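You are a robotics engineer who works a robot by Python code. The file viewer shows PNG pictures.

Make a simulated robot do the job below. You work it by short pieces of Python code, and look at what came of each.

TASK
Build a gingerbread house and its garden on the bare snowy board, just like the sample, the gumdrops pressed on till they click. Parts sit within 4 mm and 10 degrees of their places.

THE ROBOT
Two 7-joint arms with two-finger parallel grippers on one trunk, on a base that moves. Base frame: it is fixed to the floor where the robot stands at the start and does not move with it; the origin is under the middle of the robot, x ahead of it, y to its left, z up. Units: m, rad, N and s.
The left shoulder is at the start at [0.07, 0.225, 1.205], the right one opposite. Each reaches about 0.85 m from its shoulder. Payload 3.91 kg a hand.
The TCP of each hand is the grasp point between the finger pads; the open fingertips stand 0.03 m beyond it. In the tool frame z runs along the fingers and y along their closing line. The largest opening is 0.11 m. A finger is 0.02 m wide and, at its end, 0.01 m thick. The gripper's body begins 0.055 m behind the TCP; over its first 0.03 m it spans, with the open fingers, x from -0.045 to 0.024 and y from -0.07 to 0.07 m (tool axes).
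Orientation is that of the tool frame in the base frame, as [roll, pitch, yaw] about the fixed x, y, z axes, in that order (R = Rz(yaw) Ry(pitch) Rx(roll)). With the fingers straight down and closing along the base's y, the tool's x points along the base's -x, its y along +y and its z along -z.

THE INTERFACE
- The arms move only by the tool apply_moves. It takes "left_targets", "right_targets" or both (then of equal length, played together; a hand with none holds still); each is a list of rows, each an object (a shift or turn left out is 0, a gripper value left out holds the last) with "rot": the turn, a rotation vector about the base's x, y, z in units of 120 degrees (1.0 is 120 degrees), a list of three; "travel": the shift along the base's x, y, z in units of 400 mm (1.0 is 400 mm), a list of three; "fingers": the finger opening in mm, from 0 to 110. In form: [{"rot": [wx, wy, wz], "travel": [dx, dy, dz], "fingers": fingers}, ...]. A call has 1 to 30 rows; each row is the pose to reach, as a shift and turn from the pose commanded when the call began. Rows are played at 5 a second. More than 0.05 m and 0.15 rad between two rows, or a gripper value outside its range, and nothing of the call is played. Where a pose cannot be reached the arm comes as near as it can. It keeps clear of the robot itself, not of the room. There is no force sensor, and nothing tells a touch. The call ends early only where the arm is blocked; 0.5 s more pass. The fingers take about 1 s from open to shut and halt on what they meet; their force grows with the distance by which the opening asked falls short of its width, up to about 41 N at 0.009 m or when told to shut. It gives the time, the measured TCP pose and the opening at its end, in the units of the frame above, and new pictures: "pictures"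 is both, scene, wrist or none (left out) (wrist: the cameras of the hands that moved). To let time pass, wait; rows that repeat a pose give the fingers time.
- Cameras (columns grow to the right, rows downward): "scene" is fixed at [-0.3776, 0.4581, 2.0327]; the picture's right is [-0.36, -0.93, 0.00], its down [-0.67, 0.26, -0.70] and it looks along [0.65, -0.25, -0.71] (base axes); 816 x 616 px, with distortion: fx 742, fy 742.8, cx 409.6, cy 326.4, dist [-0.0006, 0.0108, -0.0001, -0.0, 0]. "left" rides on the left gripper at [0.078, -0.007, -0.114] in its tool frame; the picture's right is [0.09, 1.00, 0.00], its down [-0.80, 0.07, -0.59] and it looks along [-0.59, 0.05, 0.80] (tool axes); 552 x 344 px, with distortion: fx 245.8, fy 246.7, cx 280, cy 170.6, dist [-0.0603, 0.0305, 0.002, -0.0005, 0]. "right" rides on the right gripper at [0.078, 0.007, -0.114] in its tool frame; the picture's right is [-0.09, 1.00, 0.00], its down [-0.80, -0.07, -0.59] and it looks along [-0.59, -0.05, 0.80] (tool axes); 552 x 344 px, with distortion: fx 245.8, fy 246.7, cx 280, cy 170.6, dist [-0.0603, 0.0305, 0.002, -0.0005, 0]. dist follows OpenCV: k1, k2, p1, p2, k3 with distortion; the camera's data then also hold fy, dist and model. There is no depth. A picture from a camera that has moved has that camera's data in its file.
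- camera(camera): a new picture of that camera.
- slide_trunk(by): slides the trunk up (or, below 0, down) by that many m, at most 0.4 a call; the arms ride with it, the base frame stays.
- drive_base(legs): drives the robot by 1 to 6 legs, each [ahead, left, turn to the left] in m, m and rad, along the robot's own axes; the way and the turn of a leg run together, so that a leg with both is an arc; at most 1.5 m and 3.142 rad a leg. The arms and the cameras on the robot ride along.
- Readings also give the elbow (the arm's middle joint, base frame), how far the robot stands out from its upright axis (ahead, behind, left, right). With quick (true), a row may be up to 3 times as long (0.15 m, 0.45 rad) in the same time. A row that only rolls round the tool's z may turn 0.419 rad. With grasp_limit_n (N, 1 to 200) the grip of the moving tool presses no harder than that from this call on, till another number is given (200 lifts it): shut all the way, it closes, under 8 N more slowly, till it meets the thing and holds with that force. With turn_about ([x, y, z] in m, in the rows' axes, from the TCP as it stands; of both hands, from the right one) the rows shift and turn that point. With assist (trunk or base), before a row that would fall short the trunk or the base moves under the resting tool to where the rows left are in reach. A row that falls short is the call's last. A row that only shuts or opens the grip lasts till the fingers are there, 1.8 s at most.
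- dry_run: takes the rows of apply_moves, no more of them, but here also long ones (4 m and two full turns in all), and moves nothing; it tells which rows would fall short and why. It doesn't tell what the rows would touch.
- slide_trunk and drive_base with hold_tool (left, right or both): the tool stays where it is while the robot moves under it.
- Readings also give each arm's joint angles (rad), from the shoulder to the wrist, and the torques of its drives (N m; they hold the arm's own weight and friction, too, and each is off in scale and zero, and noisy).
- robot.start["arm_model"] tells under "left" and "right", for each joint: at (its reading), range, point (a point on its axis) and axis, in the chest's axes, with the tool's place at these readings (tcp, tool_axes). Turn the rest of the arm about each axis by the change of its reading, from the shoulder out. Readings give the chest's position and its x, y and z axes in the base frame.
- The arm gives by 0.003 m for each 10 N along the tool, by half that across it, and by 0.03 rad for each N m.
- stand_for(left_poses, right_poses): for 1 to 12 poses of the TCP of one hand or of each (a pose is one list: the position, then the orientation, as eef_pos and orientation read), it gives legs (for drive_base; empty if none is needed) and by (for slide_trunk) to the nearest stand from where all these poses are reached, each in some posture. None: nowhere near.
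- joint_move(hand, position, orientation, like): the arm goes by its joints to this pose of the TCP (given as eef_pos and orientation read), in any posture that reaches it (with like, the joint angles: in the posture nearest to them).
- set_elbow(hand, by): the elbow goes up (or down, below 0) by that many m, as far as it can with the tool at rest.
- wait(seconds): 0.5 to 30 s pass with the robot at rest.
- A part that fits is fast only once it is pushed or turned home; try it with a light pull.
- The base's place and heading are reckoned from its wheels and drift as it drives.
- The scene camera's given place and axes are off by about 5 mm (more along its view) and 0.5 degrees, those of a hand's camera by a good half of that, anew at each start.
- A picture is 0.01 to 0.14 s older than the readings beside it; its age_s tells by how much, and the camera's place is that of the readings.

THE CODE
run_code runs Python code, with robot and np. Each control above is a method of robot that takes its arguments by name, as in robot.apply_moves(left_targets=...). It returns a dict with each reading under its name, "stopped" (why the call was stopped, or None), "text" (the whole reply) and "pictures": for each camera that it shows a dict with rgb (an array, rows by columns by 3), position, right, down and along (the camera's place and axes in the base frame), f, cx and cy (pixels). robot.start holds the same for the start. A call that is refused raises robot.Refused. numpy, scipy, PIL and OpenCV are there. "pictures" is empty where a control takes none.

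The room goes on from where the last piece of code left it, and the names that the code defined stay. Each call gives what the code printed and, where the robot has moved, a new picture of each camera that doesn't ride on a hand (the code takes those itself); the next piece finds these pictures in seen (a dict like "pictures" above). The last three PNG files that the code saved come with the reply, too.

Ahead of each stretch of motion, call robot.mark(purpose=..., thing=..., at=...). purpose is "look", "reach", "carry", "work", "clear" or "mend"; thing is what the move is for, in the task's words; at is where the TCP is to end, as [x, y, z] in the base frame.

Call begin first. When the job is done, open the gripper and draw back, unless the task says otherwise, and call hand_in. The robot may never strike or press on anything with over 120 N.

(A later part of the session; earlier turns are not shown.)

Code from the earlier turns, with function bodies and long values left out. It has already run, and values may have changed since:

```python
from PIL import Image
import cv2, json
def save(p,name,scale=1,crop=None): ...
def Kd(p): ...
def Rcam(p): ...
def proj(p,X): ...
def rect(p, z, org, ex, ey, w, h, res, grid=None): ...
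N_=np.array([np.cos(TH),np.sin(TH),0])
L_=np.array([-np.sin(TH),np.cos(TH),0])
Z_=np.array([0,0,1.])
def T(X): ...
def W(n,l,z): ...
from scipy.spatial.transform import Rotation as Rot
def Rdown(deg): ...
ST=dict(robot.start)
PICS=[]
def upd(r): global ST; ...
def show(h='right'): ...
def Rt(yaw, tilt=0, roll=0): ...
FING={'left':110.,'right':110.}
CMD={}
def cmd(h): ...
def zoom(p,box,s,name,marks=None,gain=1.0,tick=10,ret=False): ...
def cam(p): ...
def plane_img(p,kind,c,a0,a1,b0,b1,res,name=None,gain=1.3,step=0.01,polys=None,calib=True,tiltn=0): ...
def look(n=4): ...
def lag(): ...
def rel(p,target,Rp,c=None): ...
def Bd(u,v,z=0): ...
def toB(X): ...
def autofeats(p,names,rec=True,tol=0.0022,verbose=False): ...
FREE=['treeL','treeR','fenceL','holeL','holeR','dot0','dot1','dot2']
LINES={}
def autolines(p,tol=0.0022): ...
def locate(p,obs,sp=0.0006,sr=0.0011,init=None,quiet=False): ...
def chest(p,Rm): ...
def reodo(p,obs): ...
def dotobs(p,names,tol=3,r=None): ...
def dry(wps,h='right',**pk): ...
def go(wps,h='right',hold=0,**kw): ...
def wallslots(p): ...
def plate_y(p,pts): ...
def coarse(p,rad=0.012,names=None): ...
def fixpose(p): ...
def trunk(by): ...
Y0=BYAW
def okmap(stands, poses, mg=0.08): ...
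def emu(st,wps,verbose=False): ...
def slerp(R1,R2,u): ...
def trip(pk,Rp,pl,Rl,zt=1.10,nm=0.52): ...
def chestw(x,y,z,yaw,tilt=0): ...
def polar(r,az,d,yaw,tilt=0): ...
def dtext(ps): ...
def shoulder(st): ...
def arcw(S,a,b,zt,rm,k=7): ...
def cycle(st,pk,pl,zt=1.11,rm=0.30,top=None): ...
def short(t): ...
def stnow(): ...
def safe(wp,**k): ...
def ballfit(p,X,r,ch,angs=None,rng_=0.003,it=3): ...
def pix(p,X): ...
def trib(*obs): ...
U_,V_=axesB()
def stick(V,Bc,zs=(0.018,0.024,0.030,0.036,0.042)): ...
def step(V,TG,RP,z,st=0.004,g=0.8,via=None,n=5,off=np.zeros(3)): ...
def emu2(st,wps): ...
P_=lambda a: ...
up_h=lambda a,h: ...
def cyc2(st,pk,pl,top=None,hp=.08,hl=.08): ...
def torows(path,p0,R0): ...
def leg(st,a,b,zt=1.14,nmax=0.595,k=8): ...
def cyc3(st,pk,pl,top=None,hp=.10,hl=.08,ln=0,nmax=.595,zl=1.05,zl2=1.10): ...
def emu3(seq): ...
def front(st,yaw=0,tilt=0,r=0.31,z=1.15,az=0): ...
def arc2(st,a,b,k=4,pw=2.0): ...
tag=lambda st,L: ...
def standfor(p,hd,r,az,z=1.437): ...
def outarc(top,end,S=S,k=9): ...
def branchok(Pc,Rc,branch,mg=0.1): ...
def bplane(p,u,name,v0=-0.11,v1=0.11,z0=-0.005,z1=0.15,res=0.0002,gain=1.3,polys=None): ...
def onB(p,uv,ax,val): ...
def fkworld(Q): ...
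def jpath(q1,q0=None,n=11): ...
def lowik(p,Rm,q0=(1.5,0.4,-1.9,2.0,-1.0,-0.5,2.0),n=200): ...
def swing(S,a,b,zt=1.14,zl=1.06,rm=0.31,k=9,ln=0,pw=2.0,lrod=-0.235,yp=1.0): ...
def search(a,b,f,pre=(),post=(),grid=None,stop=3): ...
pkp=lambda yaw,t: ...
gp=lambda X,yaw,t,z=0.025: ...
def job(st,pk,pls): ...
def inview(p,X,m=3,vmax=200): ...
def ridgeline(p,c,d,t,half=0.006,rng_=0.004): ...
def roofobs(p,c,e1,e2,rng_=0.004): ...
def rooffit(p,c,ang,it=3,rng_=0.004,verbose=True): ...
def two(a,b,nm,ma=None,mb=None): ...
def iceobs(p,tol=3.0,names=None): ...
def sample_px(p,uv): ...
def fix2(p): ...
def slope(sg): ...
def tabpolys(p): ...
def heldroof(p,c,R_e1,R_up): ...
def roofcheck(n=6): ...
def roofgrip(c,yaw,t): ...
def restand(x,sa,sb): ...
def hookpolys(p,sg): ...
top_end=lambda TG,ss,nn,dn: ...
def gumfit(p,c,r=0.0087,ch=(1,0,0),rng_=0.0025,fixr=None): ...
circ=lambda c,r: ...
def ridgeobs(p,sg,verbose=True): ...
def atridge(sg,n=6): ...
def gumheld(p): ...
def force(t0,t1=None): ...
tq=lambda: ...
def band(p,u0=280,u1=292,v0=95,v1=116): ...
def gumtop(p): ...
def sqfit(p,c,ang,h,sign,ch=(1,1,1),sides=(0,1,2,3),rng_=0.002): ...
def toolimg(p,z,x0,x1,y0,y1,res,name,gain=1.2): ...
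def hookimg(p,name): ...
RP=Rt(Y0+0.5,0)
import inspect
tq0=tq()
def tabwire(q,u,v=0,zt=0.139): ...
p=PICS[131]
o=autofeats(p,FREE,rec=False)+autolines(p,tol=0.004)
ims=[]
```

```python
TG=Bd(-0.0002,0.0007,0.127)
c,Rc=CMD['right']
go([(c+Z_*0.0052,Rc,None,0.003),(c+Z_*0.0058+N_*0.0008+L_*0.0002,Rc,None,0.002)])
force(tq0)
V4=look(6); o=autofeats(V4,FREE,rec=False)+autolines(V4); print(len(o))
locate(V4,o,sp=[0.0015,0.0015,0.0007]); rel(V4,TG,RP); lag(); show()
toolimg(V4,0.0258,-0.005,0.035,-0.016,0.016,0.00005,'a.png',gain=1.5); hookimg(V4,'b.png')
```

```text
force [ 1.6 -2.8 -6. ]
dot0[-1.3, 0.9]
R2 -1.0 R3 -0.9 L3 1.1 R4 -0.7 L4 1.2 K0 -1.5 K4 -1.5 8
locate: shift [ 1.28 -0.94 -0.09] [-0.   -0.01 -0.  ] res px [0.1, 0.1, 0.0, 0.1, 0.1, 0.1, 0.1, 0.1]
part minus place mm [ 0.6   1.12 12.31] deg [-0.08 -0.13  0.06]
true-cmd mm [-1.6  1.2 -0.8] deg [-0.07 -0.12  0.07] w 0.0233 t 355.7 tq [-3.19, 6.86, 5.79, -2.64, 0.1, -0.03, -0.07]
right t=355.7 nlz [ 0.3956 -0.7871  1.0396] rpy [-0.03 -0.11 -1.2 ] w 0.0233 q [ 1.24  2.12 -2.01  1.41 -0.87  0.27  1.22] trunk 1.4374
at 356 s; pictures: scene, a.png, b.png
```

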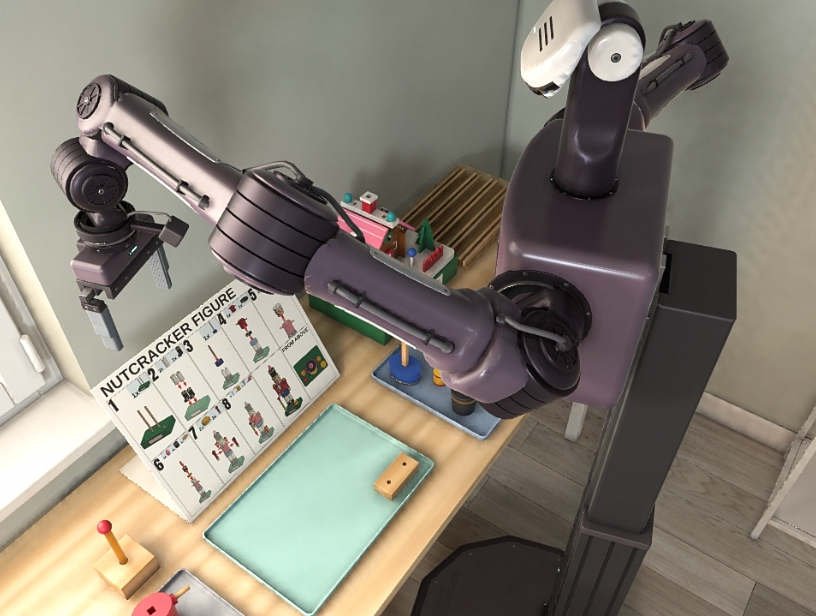

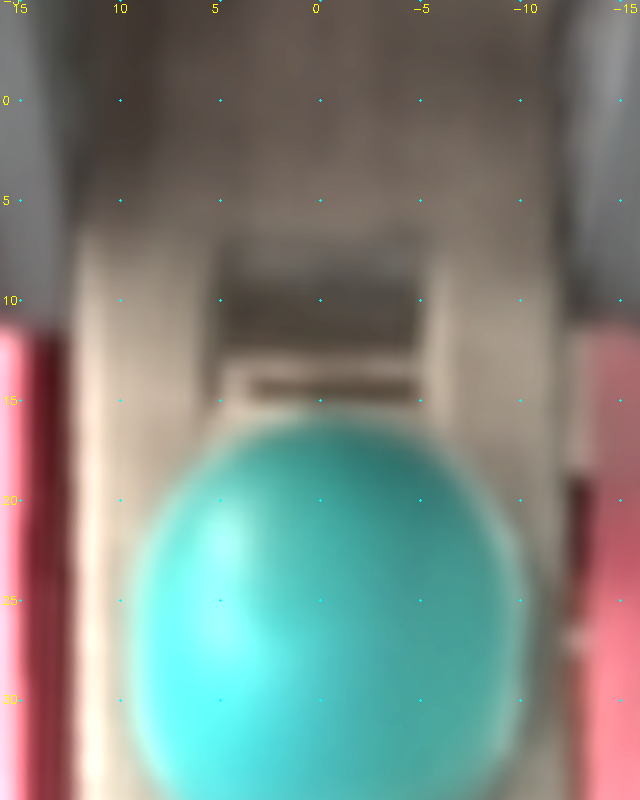

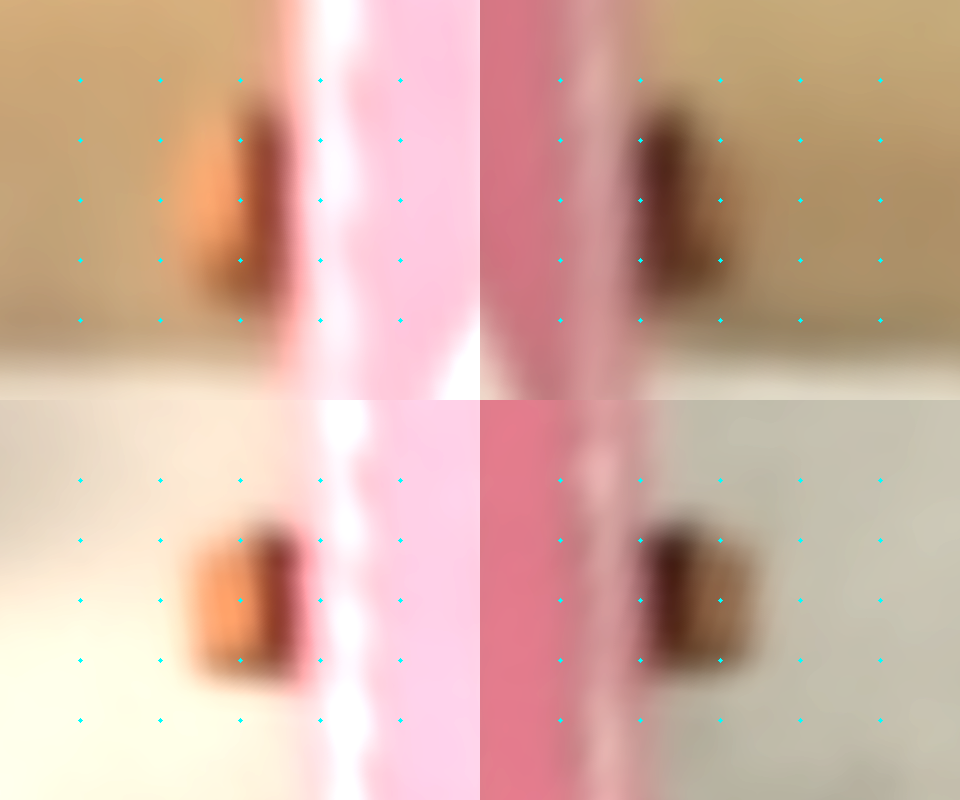

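```python
c,Rc=CMD['right']
d=-N_*0.0003-L_*0.0006
go([(c+d-Z_*0.001,Rc,None,0.002),(c+d-Z_*0.0055,Rc,None,0.002)])
force(tq0)
V5=look(6); o=autofeats(V5,FREE,rec=False)+autolines(V5); print(len(o))
locate(V5,o,sp=[0.0015,0.0015,0.0007]); rel(V5,TG,RP); lag(); show()
toolimg(V5,0.0258,-0.005,0.035,-0.016,0.016,0.00005,'a.png',gain=1.5)
```

```text
force [ 1.  -2.6 -6.9]
x:dot0
R3 -1.9 L3 2.0 R4 -1.7 L4 2.0 K0 -1.6 5
locate: shift [ 1.44 -1.86 -0.09] [-0.01 -0.01  0.  ] res px [0.0, 0.1, 0.1, 0.1, 0.1]
part minus place mm [-0.24 -0.57  7.25] deg [-0.02 -0.1   0.03]
true-cmd mm [-2.2  1.  -0.3] deg [-0.01 -0.09  0.03] w 0.0233 t 357.0 tq [-3.86, 6.26, 6.56, -2.72, 0.03, -0.15, -0.06]
right t=357.0 nlz [ 0.3944 -0.7877  1.0338] rpy [ 0.03 -0.11 -1.2 ] w 0.0233 q [ 1.25  2.11 -2.04  1.39 -0.85  0.28  1.23] trunk 1.4376
at 357 s; pictures: scene, a.png
```

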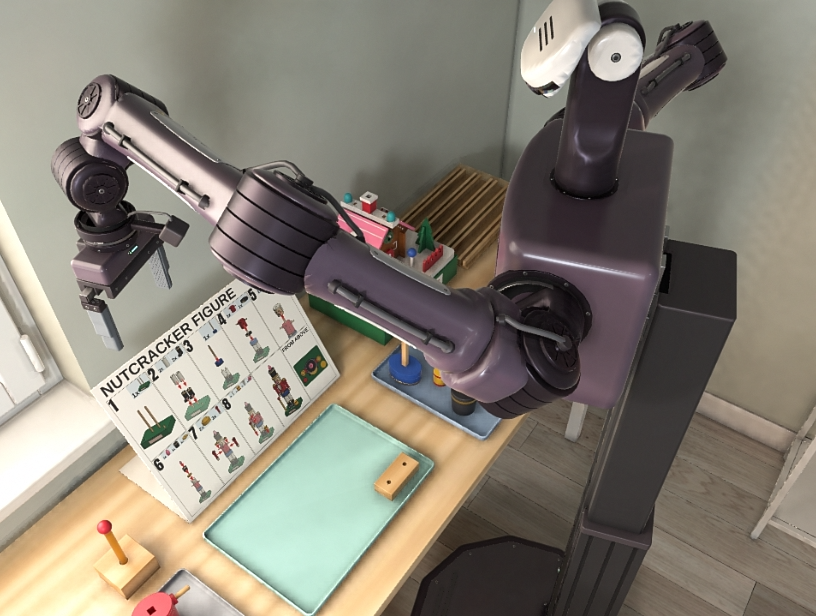

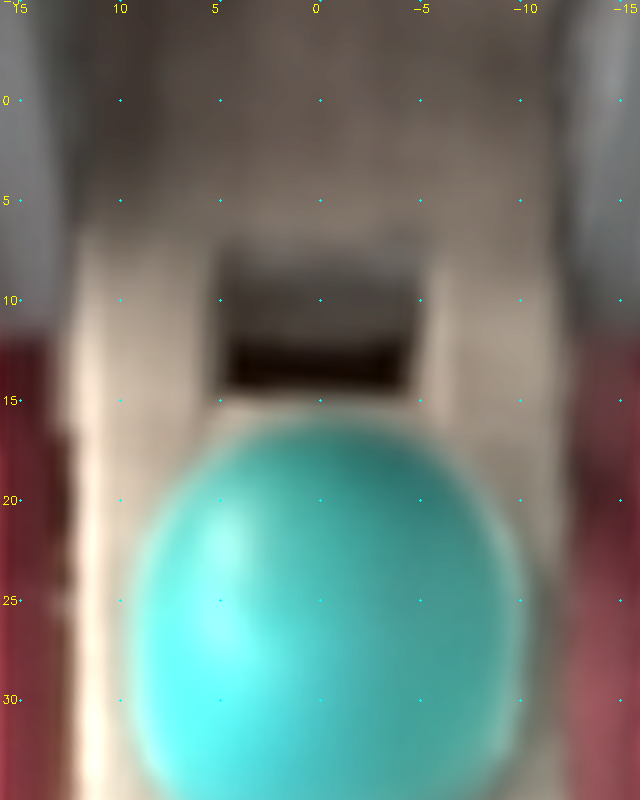

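```python
tq1=tq()
c,Rc=CMD['right']
go([(c+N_*0.0002+L_*0.0003-Z_*0.0080,Rc,None,0.003)])
force(tq1)
V6=look(6); o=autofeats(V6,FREE,rec=False)+autolines(V6,tol=0.003); print(len(o))
locate(V6,o,sp=[0.0015,0.0015,0.0007]); rel(V6,TG,RP); lag(); show()
toolimg(V6,0.0258,-0.005,0.035,-0.016,0.016,0.00005,'a.png',gain=1.5); save(V6,'b.png',2)
```

```text
force [-0.4  0.6 11.7]
dot0[-1.5, 0.8] x:dot1
R2 -0.5 R3 -0.4 L3 1.4 R4 -0.3 L4 1.4 K0 -1.2 K4 -1.3 8
locate: shift [ 1.56 -0.85 -0.71] [-0.   -0.01 -0.01] res px [0.0, 0.0, 0.1, 0.2, 0.1, 0.2, 0.1, 0.1]
part minus place mm [-0.42 -0.03  1.76] deg [-0.18 -0.08 -0.06]
true-cmd mm [-2.7  0.4  2.8] deg [-0.18 -0.08 -0.06] w 0.0233 t 358.2 tq [-3.32, 4.7, 4.25, -1.68, -0.07, 0.27, -0.06]
right t=358.2 nlz [ 0.3948 -0.7883  1.0299] rpy [-0.21 -0.06 -1.32] w 0.0233 q [ 1.26  2.1  -2.06  1.39 -0.83  0.28  1.23] trunk 1.4378
at 358 s; pictures: scene, a.png, b.png
```

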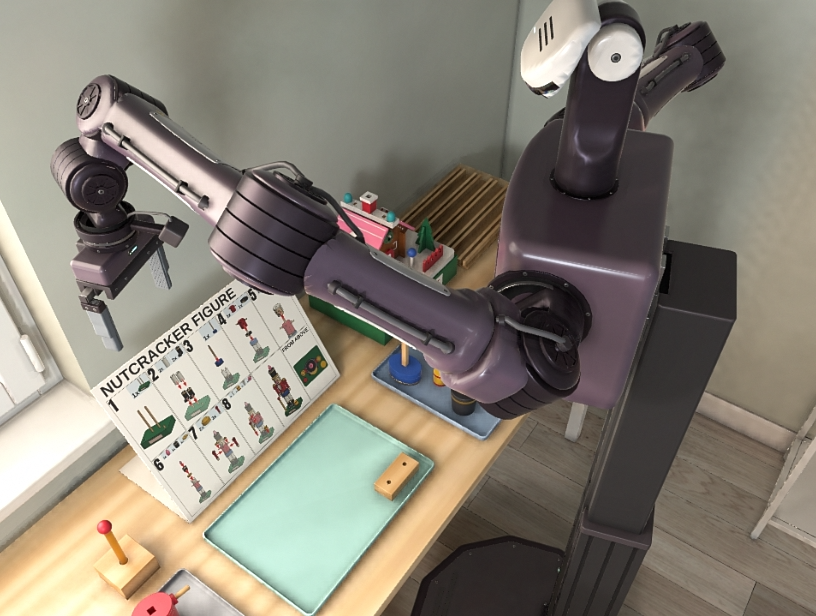

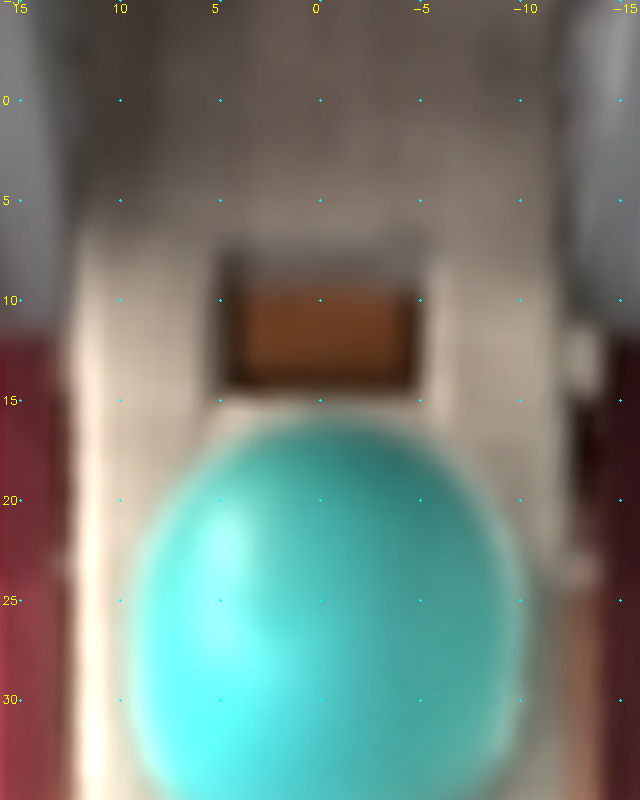

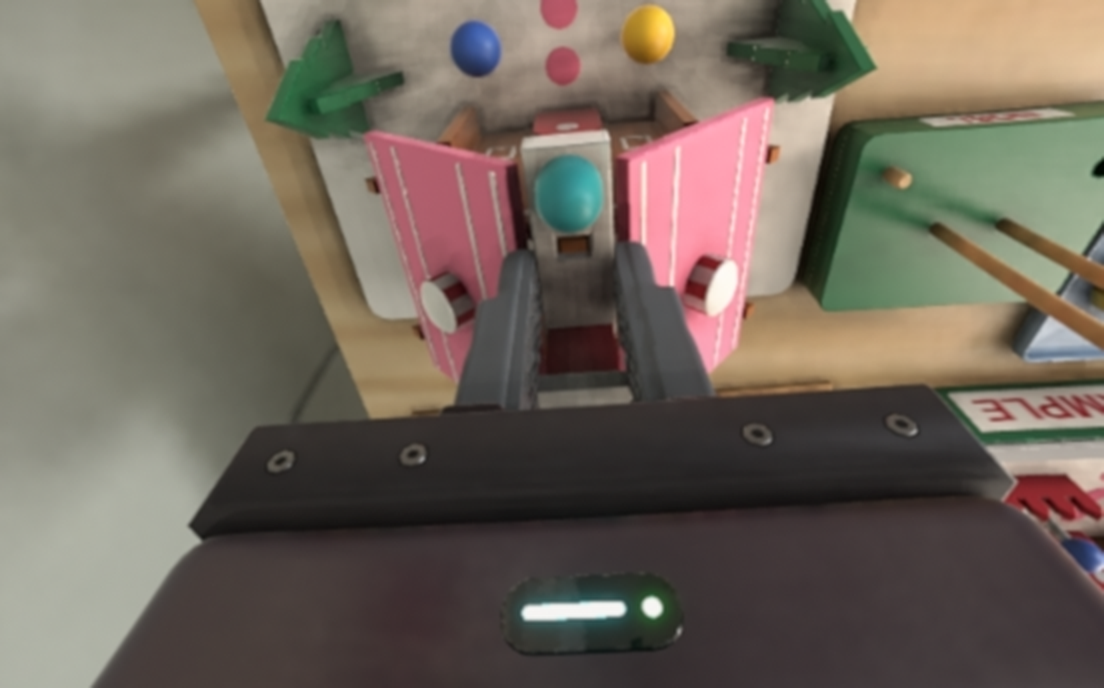

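```python
c,Rc=CMD['right']
P1=c+Z_*0.002
P2=c+Z_*0.085
PEND=Bd(-0.135,0.015,0.275); REND=Rt(Y0+0.5,0)
robot.mark(purpose='clear',thing='ridge on the house',at=PEND.tolist())
wp=[(P1,Rc,None,0.002),(P2,Rc,40),(PEND,REND,60)]
print(safe(wp))
```

```text
True
at 358 s; pictures: scene
```

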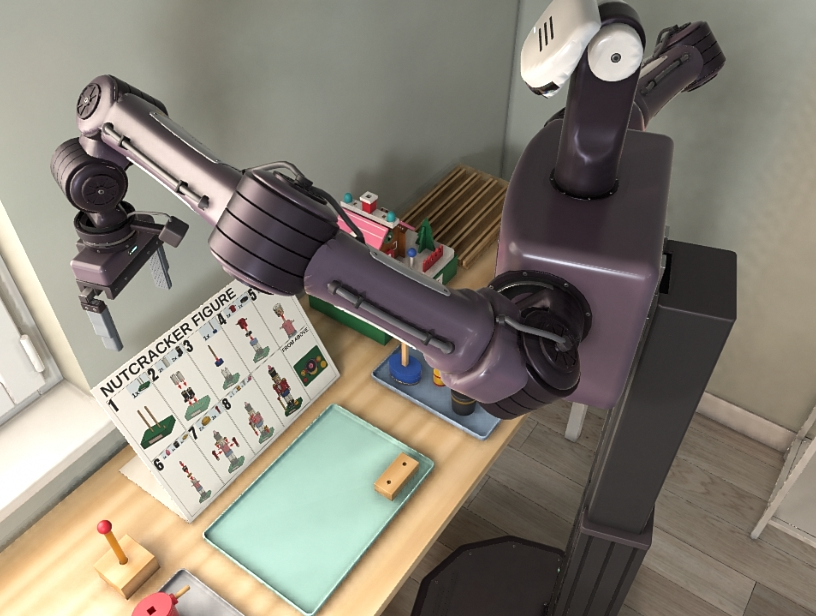

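```python
c,Rc=CMD['right']
P1=c+Z_*0.002
P2=c+Z_*0.080-U_*0.002
PEND=Bd(-0.162,0.03,0.294); REND=Rt(Y0+0.5,17)
wp=[(P2,Rc,42),(PEND,REND,100)]
print(dry([(P1,Rc,None,0.002)]+wp))
ok=safe([(P1,Rc,None,0.002)]+wp)
if ok:
    robot.mark(purpose='clear',thing='ridge on the house',at=PEND.tolist())
    p0,R0=cmd('right')
    rows=torows([(P1,Rc,FING['right']),(P1,Rc,38),(P1,Rc,38),(P1,Rc,38)],p0,R0)
    r=upd(robot.apply_moves(right_targets=rows)); CMD['right']=(P1,Rc); FING['right']=38
    show()
    if ST['right_width']>0.033:
        go(wp)
        VF=look(8); show(); save(VF,'a.png',2)
```

```text
(7, 'every row is in reach')
right t=359.3 nlz [ 0.3957 -0.7876  1.03  ] rpy [-0.21 -0.06 -1.32] w 0.0383 q [ 1.26  2.1  -2.06  1.39 -0.84  0.27  1.23] trunk 1.4375
right t=361.6 nlz [ 0.2643 -0.7562  1.1561] rpy [ -0.21 -17.02  -1.26] w 0.0998 q [ 0.6   2.56 -2.2   1.82  0.13  0.59  1.43] trunk 1.4376
at 362 s; pictures: scene, a.png
```

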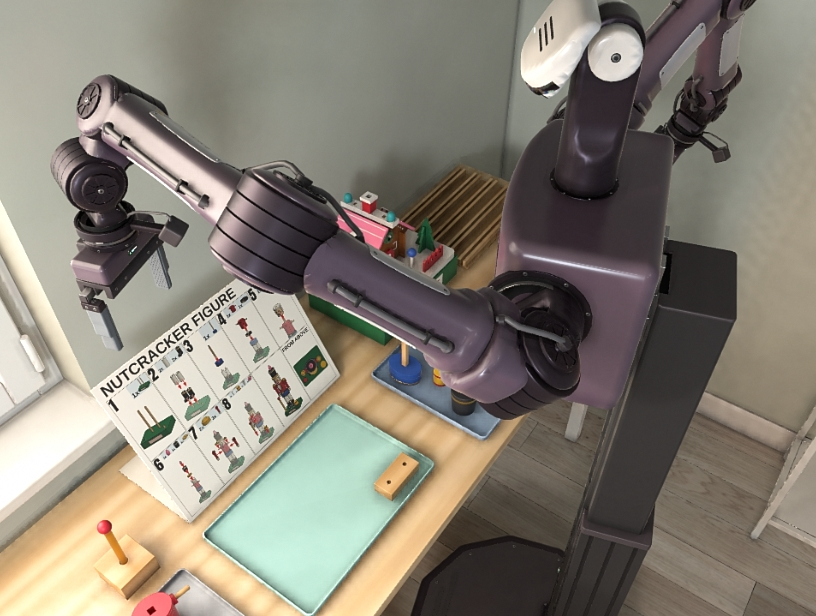

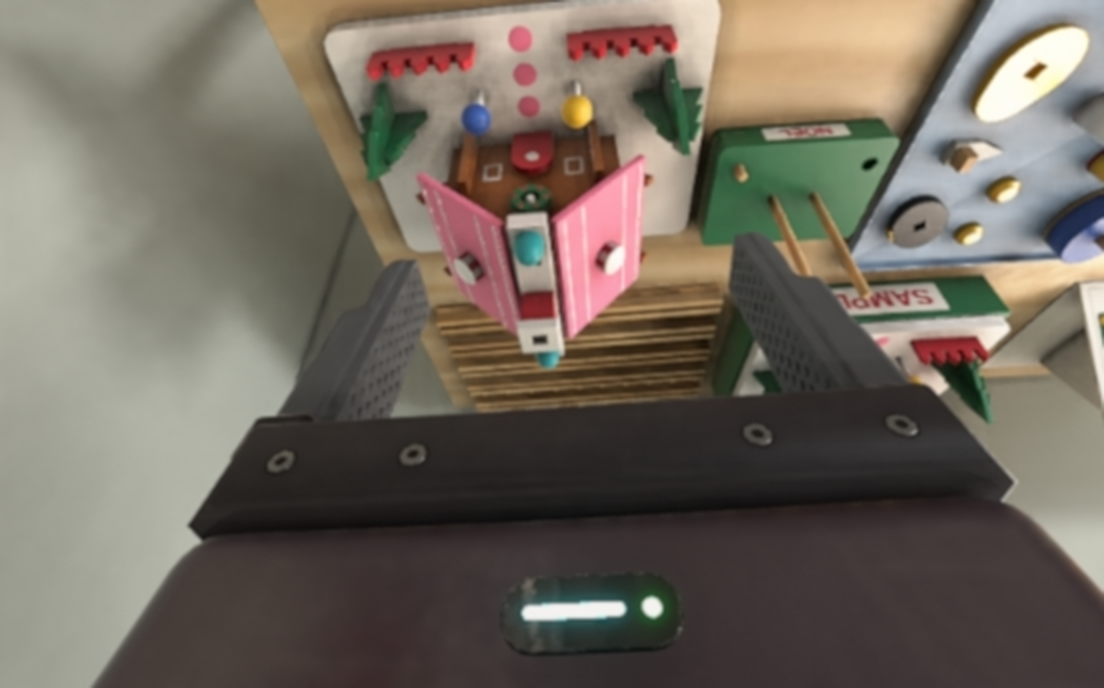

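```python
o=autofeats(VF,FREE,rec=False)+autolines(VF,tol=0.004); print(len(o))
locate(VF,o,sp=[0.002,0.002,0.001])
q=cam(VF)
ridge=np.array([Bd(a*0.067,b*0.012,0.139) for a,b in ((1,1),(1,-1),(-1,-1),(-1,1),(1,1))])
zoom(VF,(155,0,370,195),5,'a.png',gain=1.35,tick=20)
# sample pictures
for i,p in enumerate(PICS):
    try:
        t,Rm=p.get('fit',p['tcp']); qq=cam(p)
        uv=proj(qq,W(0.70,-0.43,1.02))[0]; Xc=(W(0.70,-0.43,1.02)-qq['position'])@Rcam(qq)
        if Xc[2]>0.05 and 30<uv[0]<520 and 10<uv[1]<170: print(i,np.round(T(qq['position']),3),np.round(uv),round(Xc[2],2))
    except Exception as e: pass
s=robot.camera(camera='scene')['pictures']['scene']
im=robot.start['pictures']['scene']['rgb']; Image.fromarray(im).save('b.png')
```

```text
dot0[-0.7, -0.0] dot1[-0.6, 0.2] dot2[-0.6, 0.0]
L0 0.0 R3 0.0 L3 0.7 R4 0.0 L4 0.6 F0 0.6 K0 -0.2 F1 0.6 K4 -0.7 12
locate: shift [ 0.73 -0.13 -0.27] [ 0.    0.   -0.02] res px [0.1, 0.1, 0.0, 0.1, 0.0, 0.2, 0.0, 0.2, 0.0, 0.1, 0.0, 0.1]
2 [ 0.602 -0.431  1.396] [250.  66.] 0.35
4 [ 0.524 -0.58   1.156] [349. 140.] 0.26
5 [ 0.524 -0.58   1.156] [349. 140.] 0.26
6 [ 0.524 -0.58   1.156] [349. 140.] 0.26
7 [ 0.524 -0.58   1.156] [349. 140.] 0.26
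8 [ 0.524 -0.58   1.156] [349. 140.] 0.26
at 362 s; pictures: a.png, b.png
```

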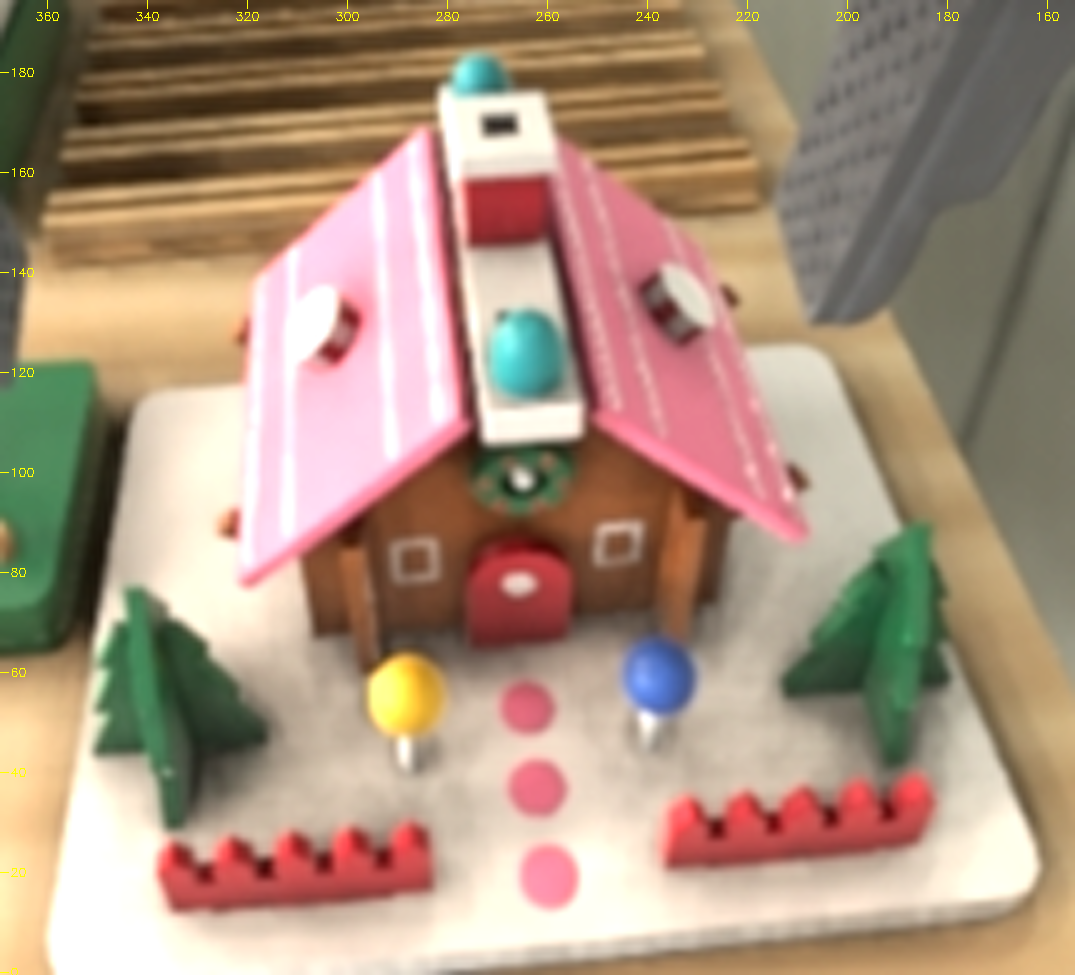

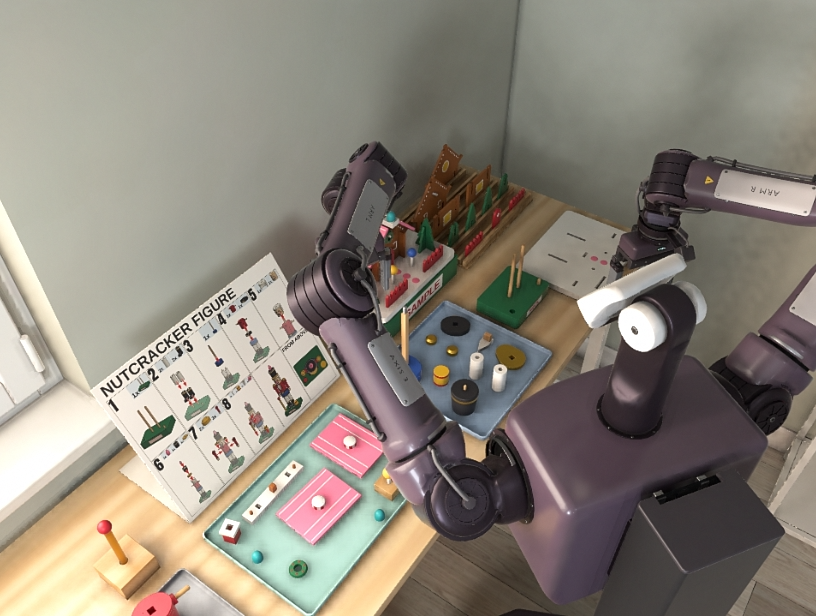

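```python
zoom(PICS[4],(150,0,470,215),3,'a.png',gain=1.35,tick=20)
zoom(PICS[2],(130,0,380,200),4,'b.png',gain=1.35,tick=20)
def box(u0,u1,h,z): return proj(q,np.array([Bd(a,b*h+0.0007,z) for a,b in ((u0,1),(u0,-1),(u1,-1),(u1,1),(u0,1))]))
zoom(VF,(235,85,305,190),9,'c.png',gain=1.2,marks=[box(-0.0665,0.0665,0.012,0.1405),box(-0.0665,-0.0665,0.012,0.1287)])
```

```text
at 362 s; pictures: a.png, b.png, c.png
```

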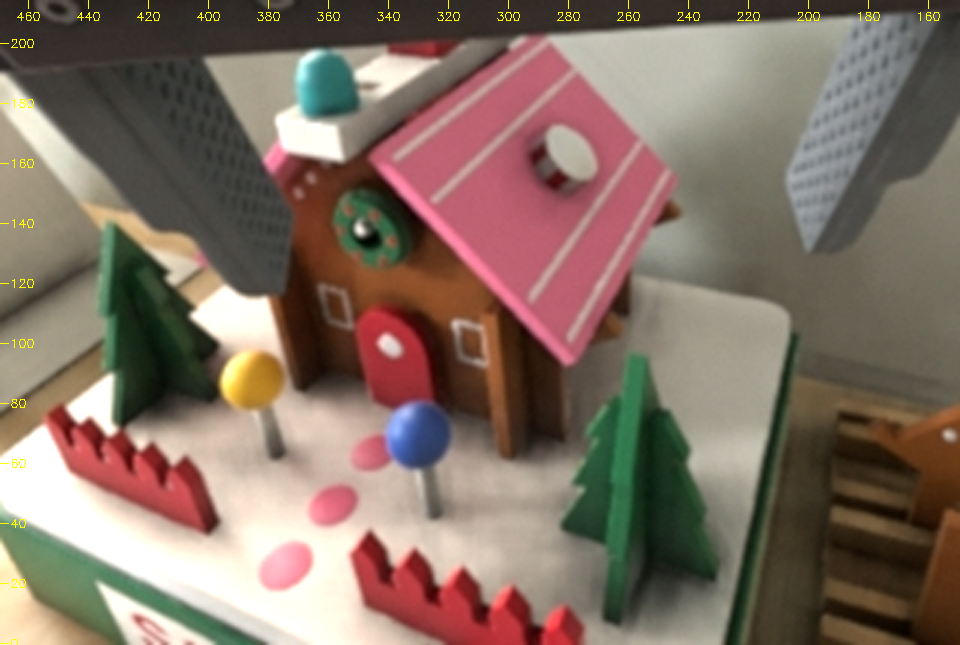

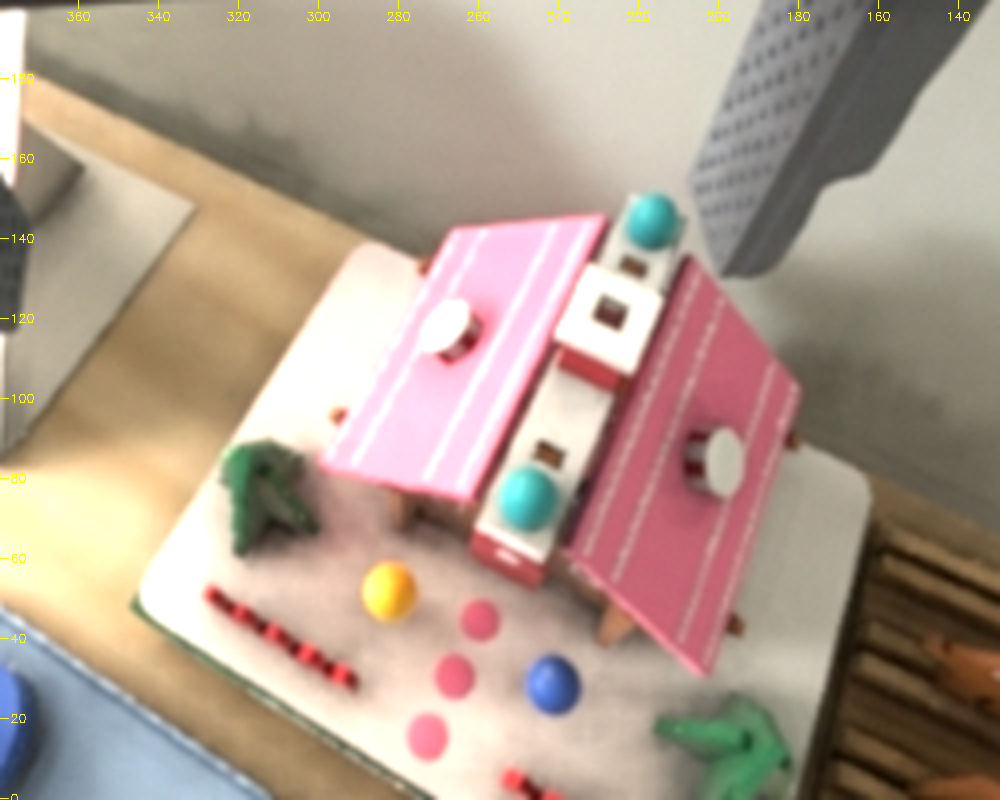

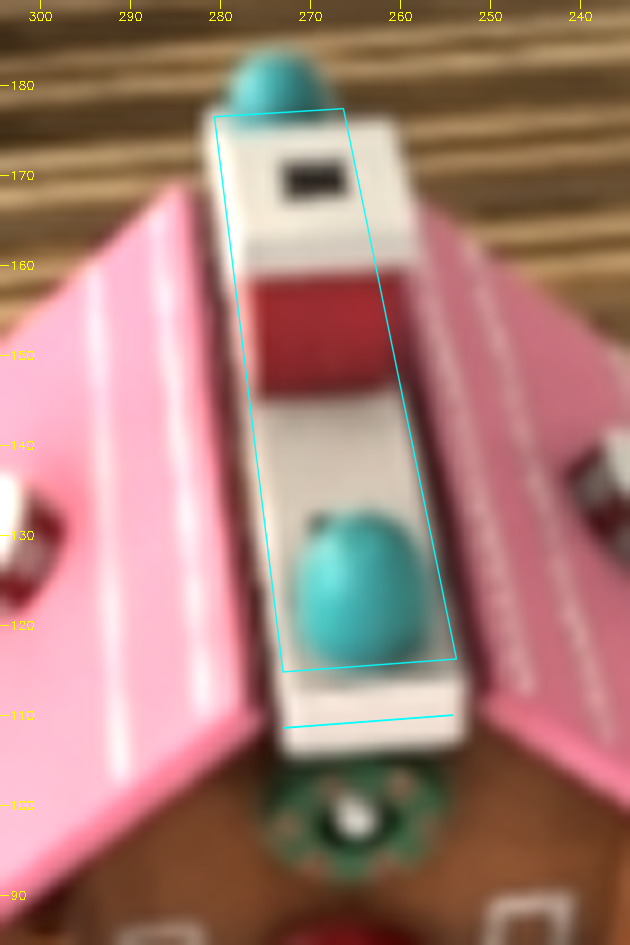

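```python
from scipy.optimize import brentq
def ray(qq,uv,z):
    K,d=Kd(qq); xy=cv2.undistortPoints(np.array([[uv]],float),K,np.array(d,float))[0,0]
    D=Rcam(qq)@np.r_[xy,1]; return qq['position']+D*(z-qq['position'][2])/D[2]
q2=cam(PICS[2])
px=lambda x,y:(380-0.5-(x+0.5)/4,200-0.5-(y+0.5)/4)
h1,h2=px(549,454),px(634,266)
z=brentq(lambda z:np.linalg.norm(ray(q2,h1,z)-ray(q2,h2,z))-0.08,0.9,1.2); A,B=ray(q2,h1,z),ray(q2,h2,z); e=(B-A)/0.08; C=(A+B)/2
print('sample ridge z',z,'axis',np.round(T(e),3))
print('sample chimney front base u',(ray(q2,px(586,381),z+0.001)-C)@e,'front end',(ray(q2,px(513,543),z+0.001)-C)@e)
im1=rect(q2,0,np.r_[C[:2],z+0.001],np.cross(e,Z_),e,0.05,0.17,0.0002)
im2=rect(q,0,Bd(0,0.0005,0.139),-V_,U_,0.05,0.17,0.0002)
Image.fromarray(np.clip(np.hstack([im1,im2])*1.3,0,255).astype(np.uint8)).save('a.png')
print('mine chimney front base',toB(ray(q,(268,145.3),0.865+0.139)),'front end',toB(ray(q,(263,114),0.865+0.139)))
```

```text
sample ridge z 1.0653941902362096 axis [ 0.999 -0.032  0.   ]
sample chimney front base u -0.010837919199775352 front end -0.07185440069416449
mine chimney front base [-0.0103  0.0001  0.1391] front end [-0.0678  0.0003  0.1391]
at 362 s; pictures: a.png
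```

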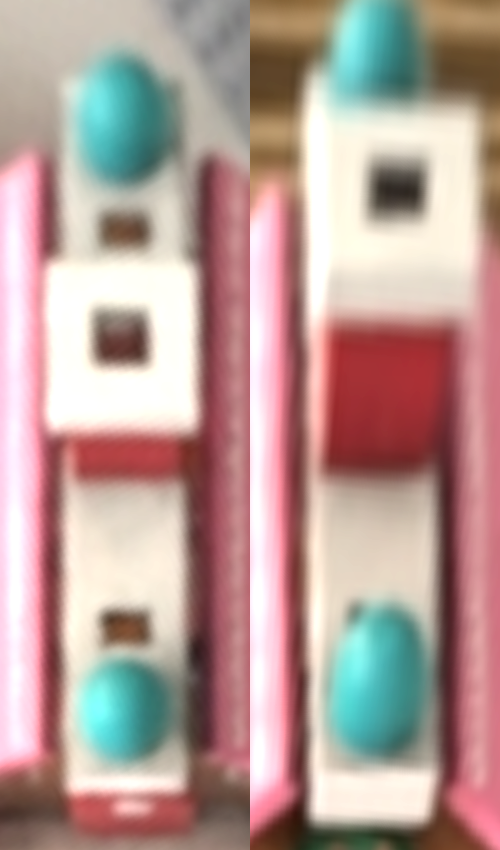

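Request:
hand_in()

```text
Handed in.
```

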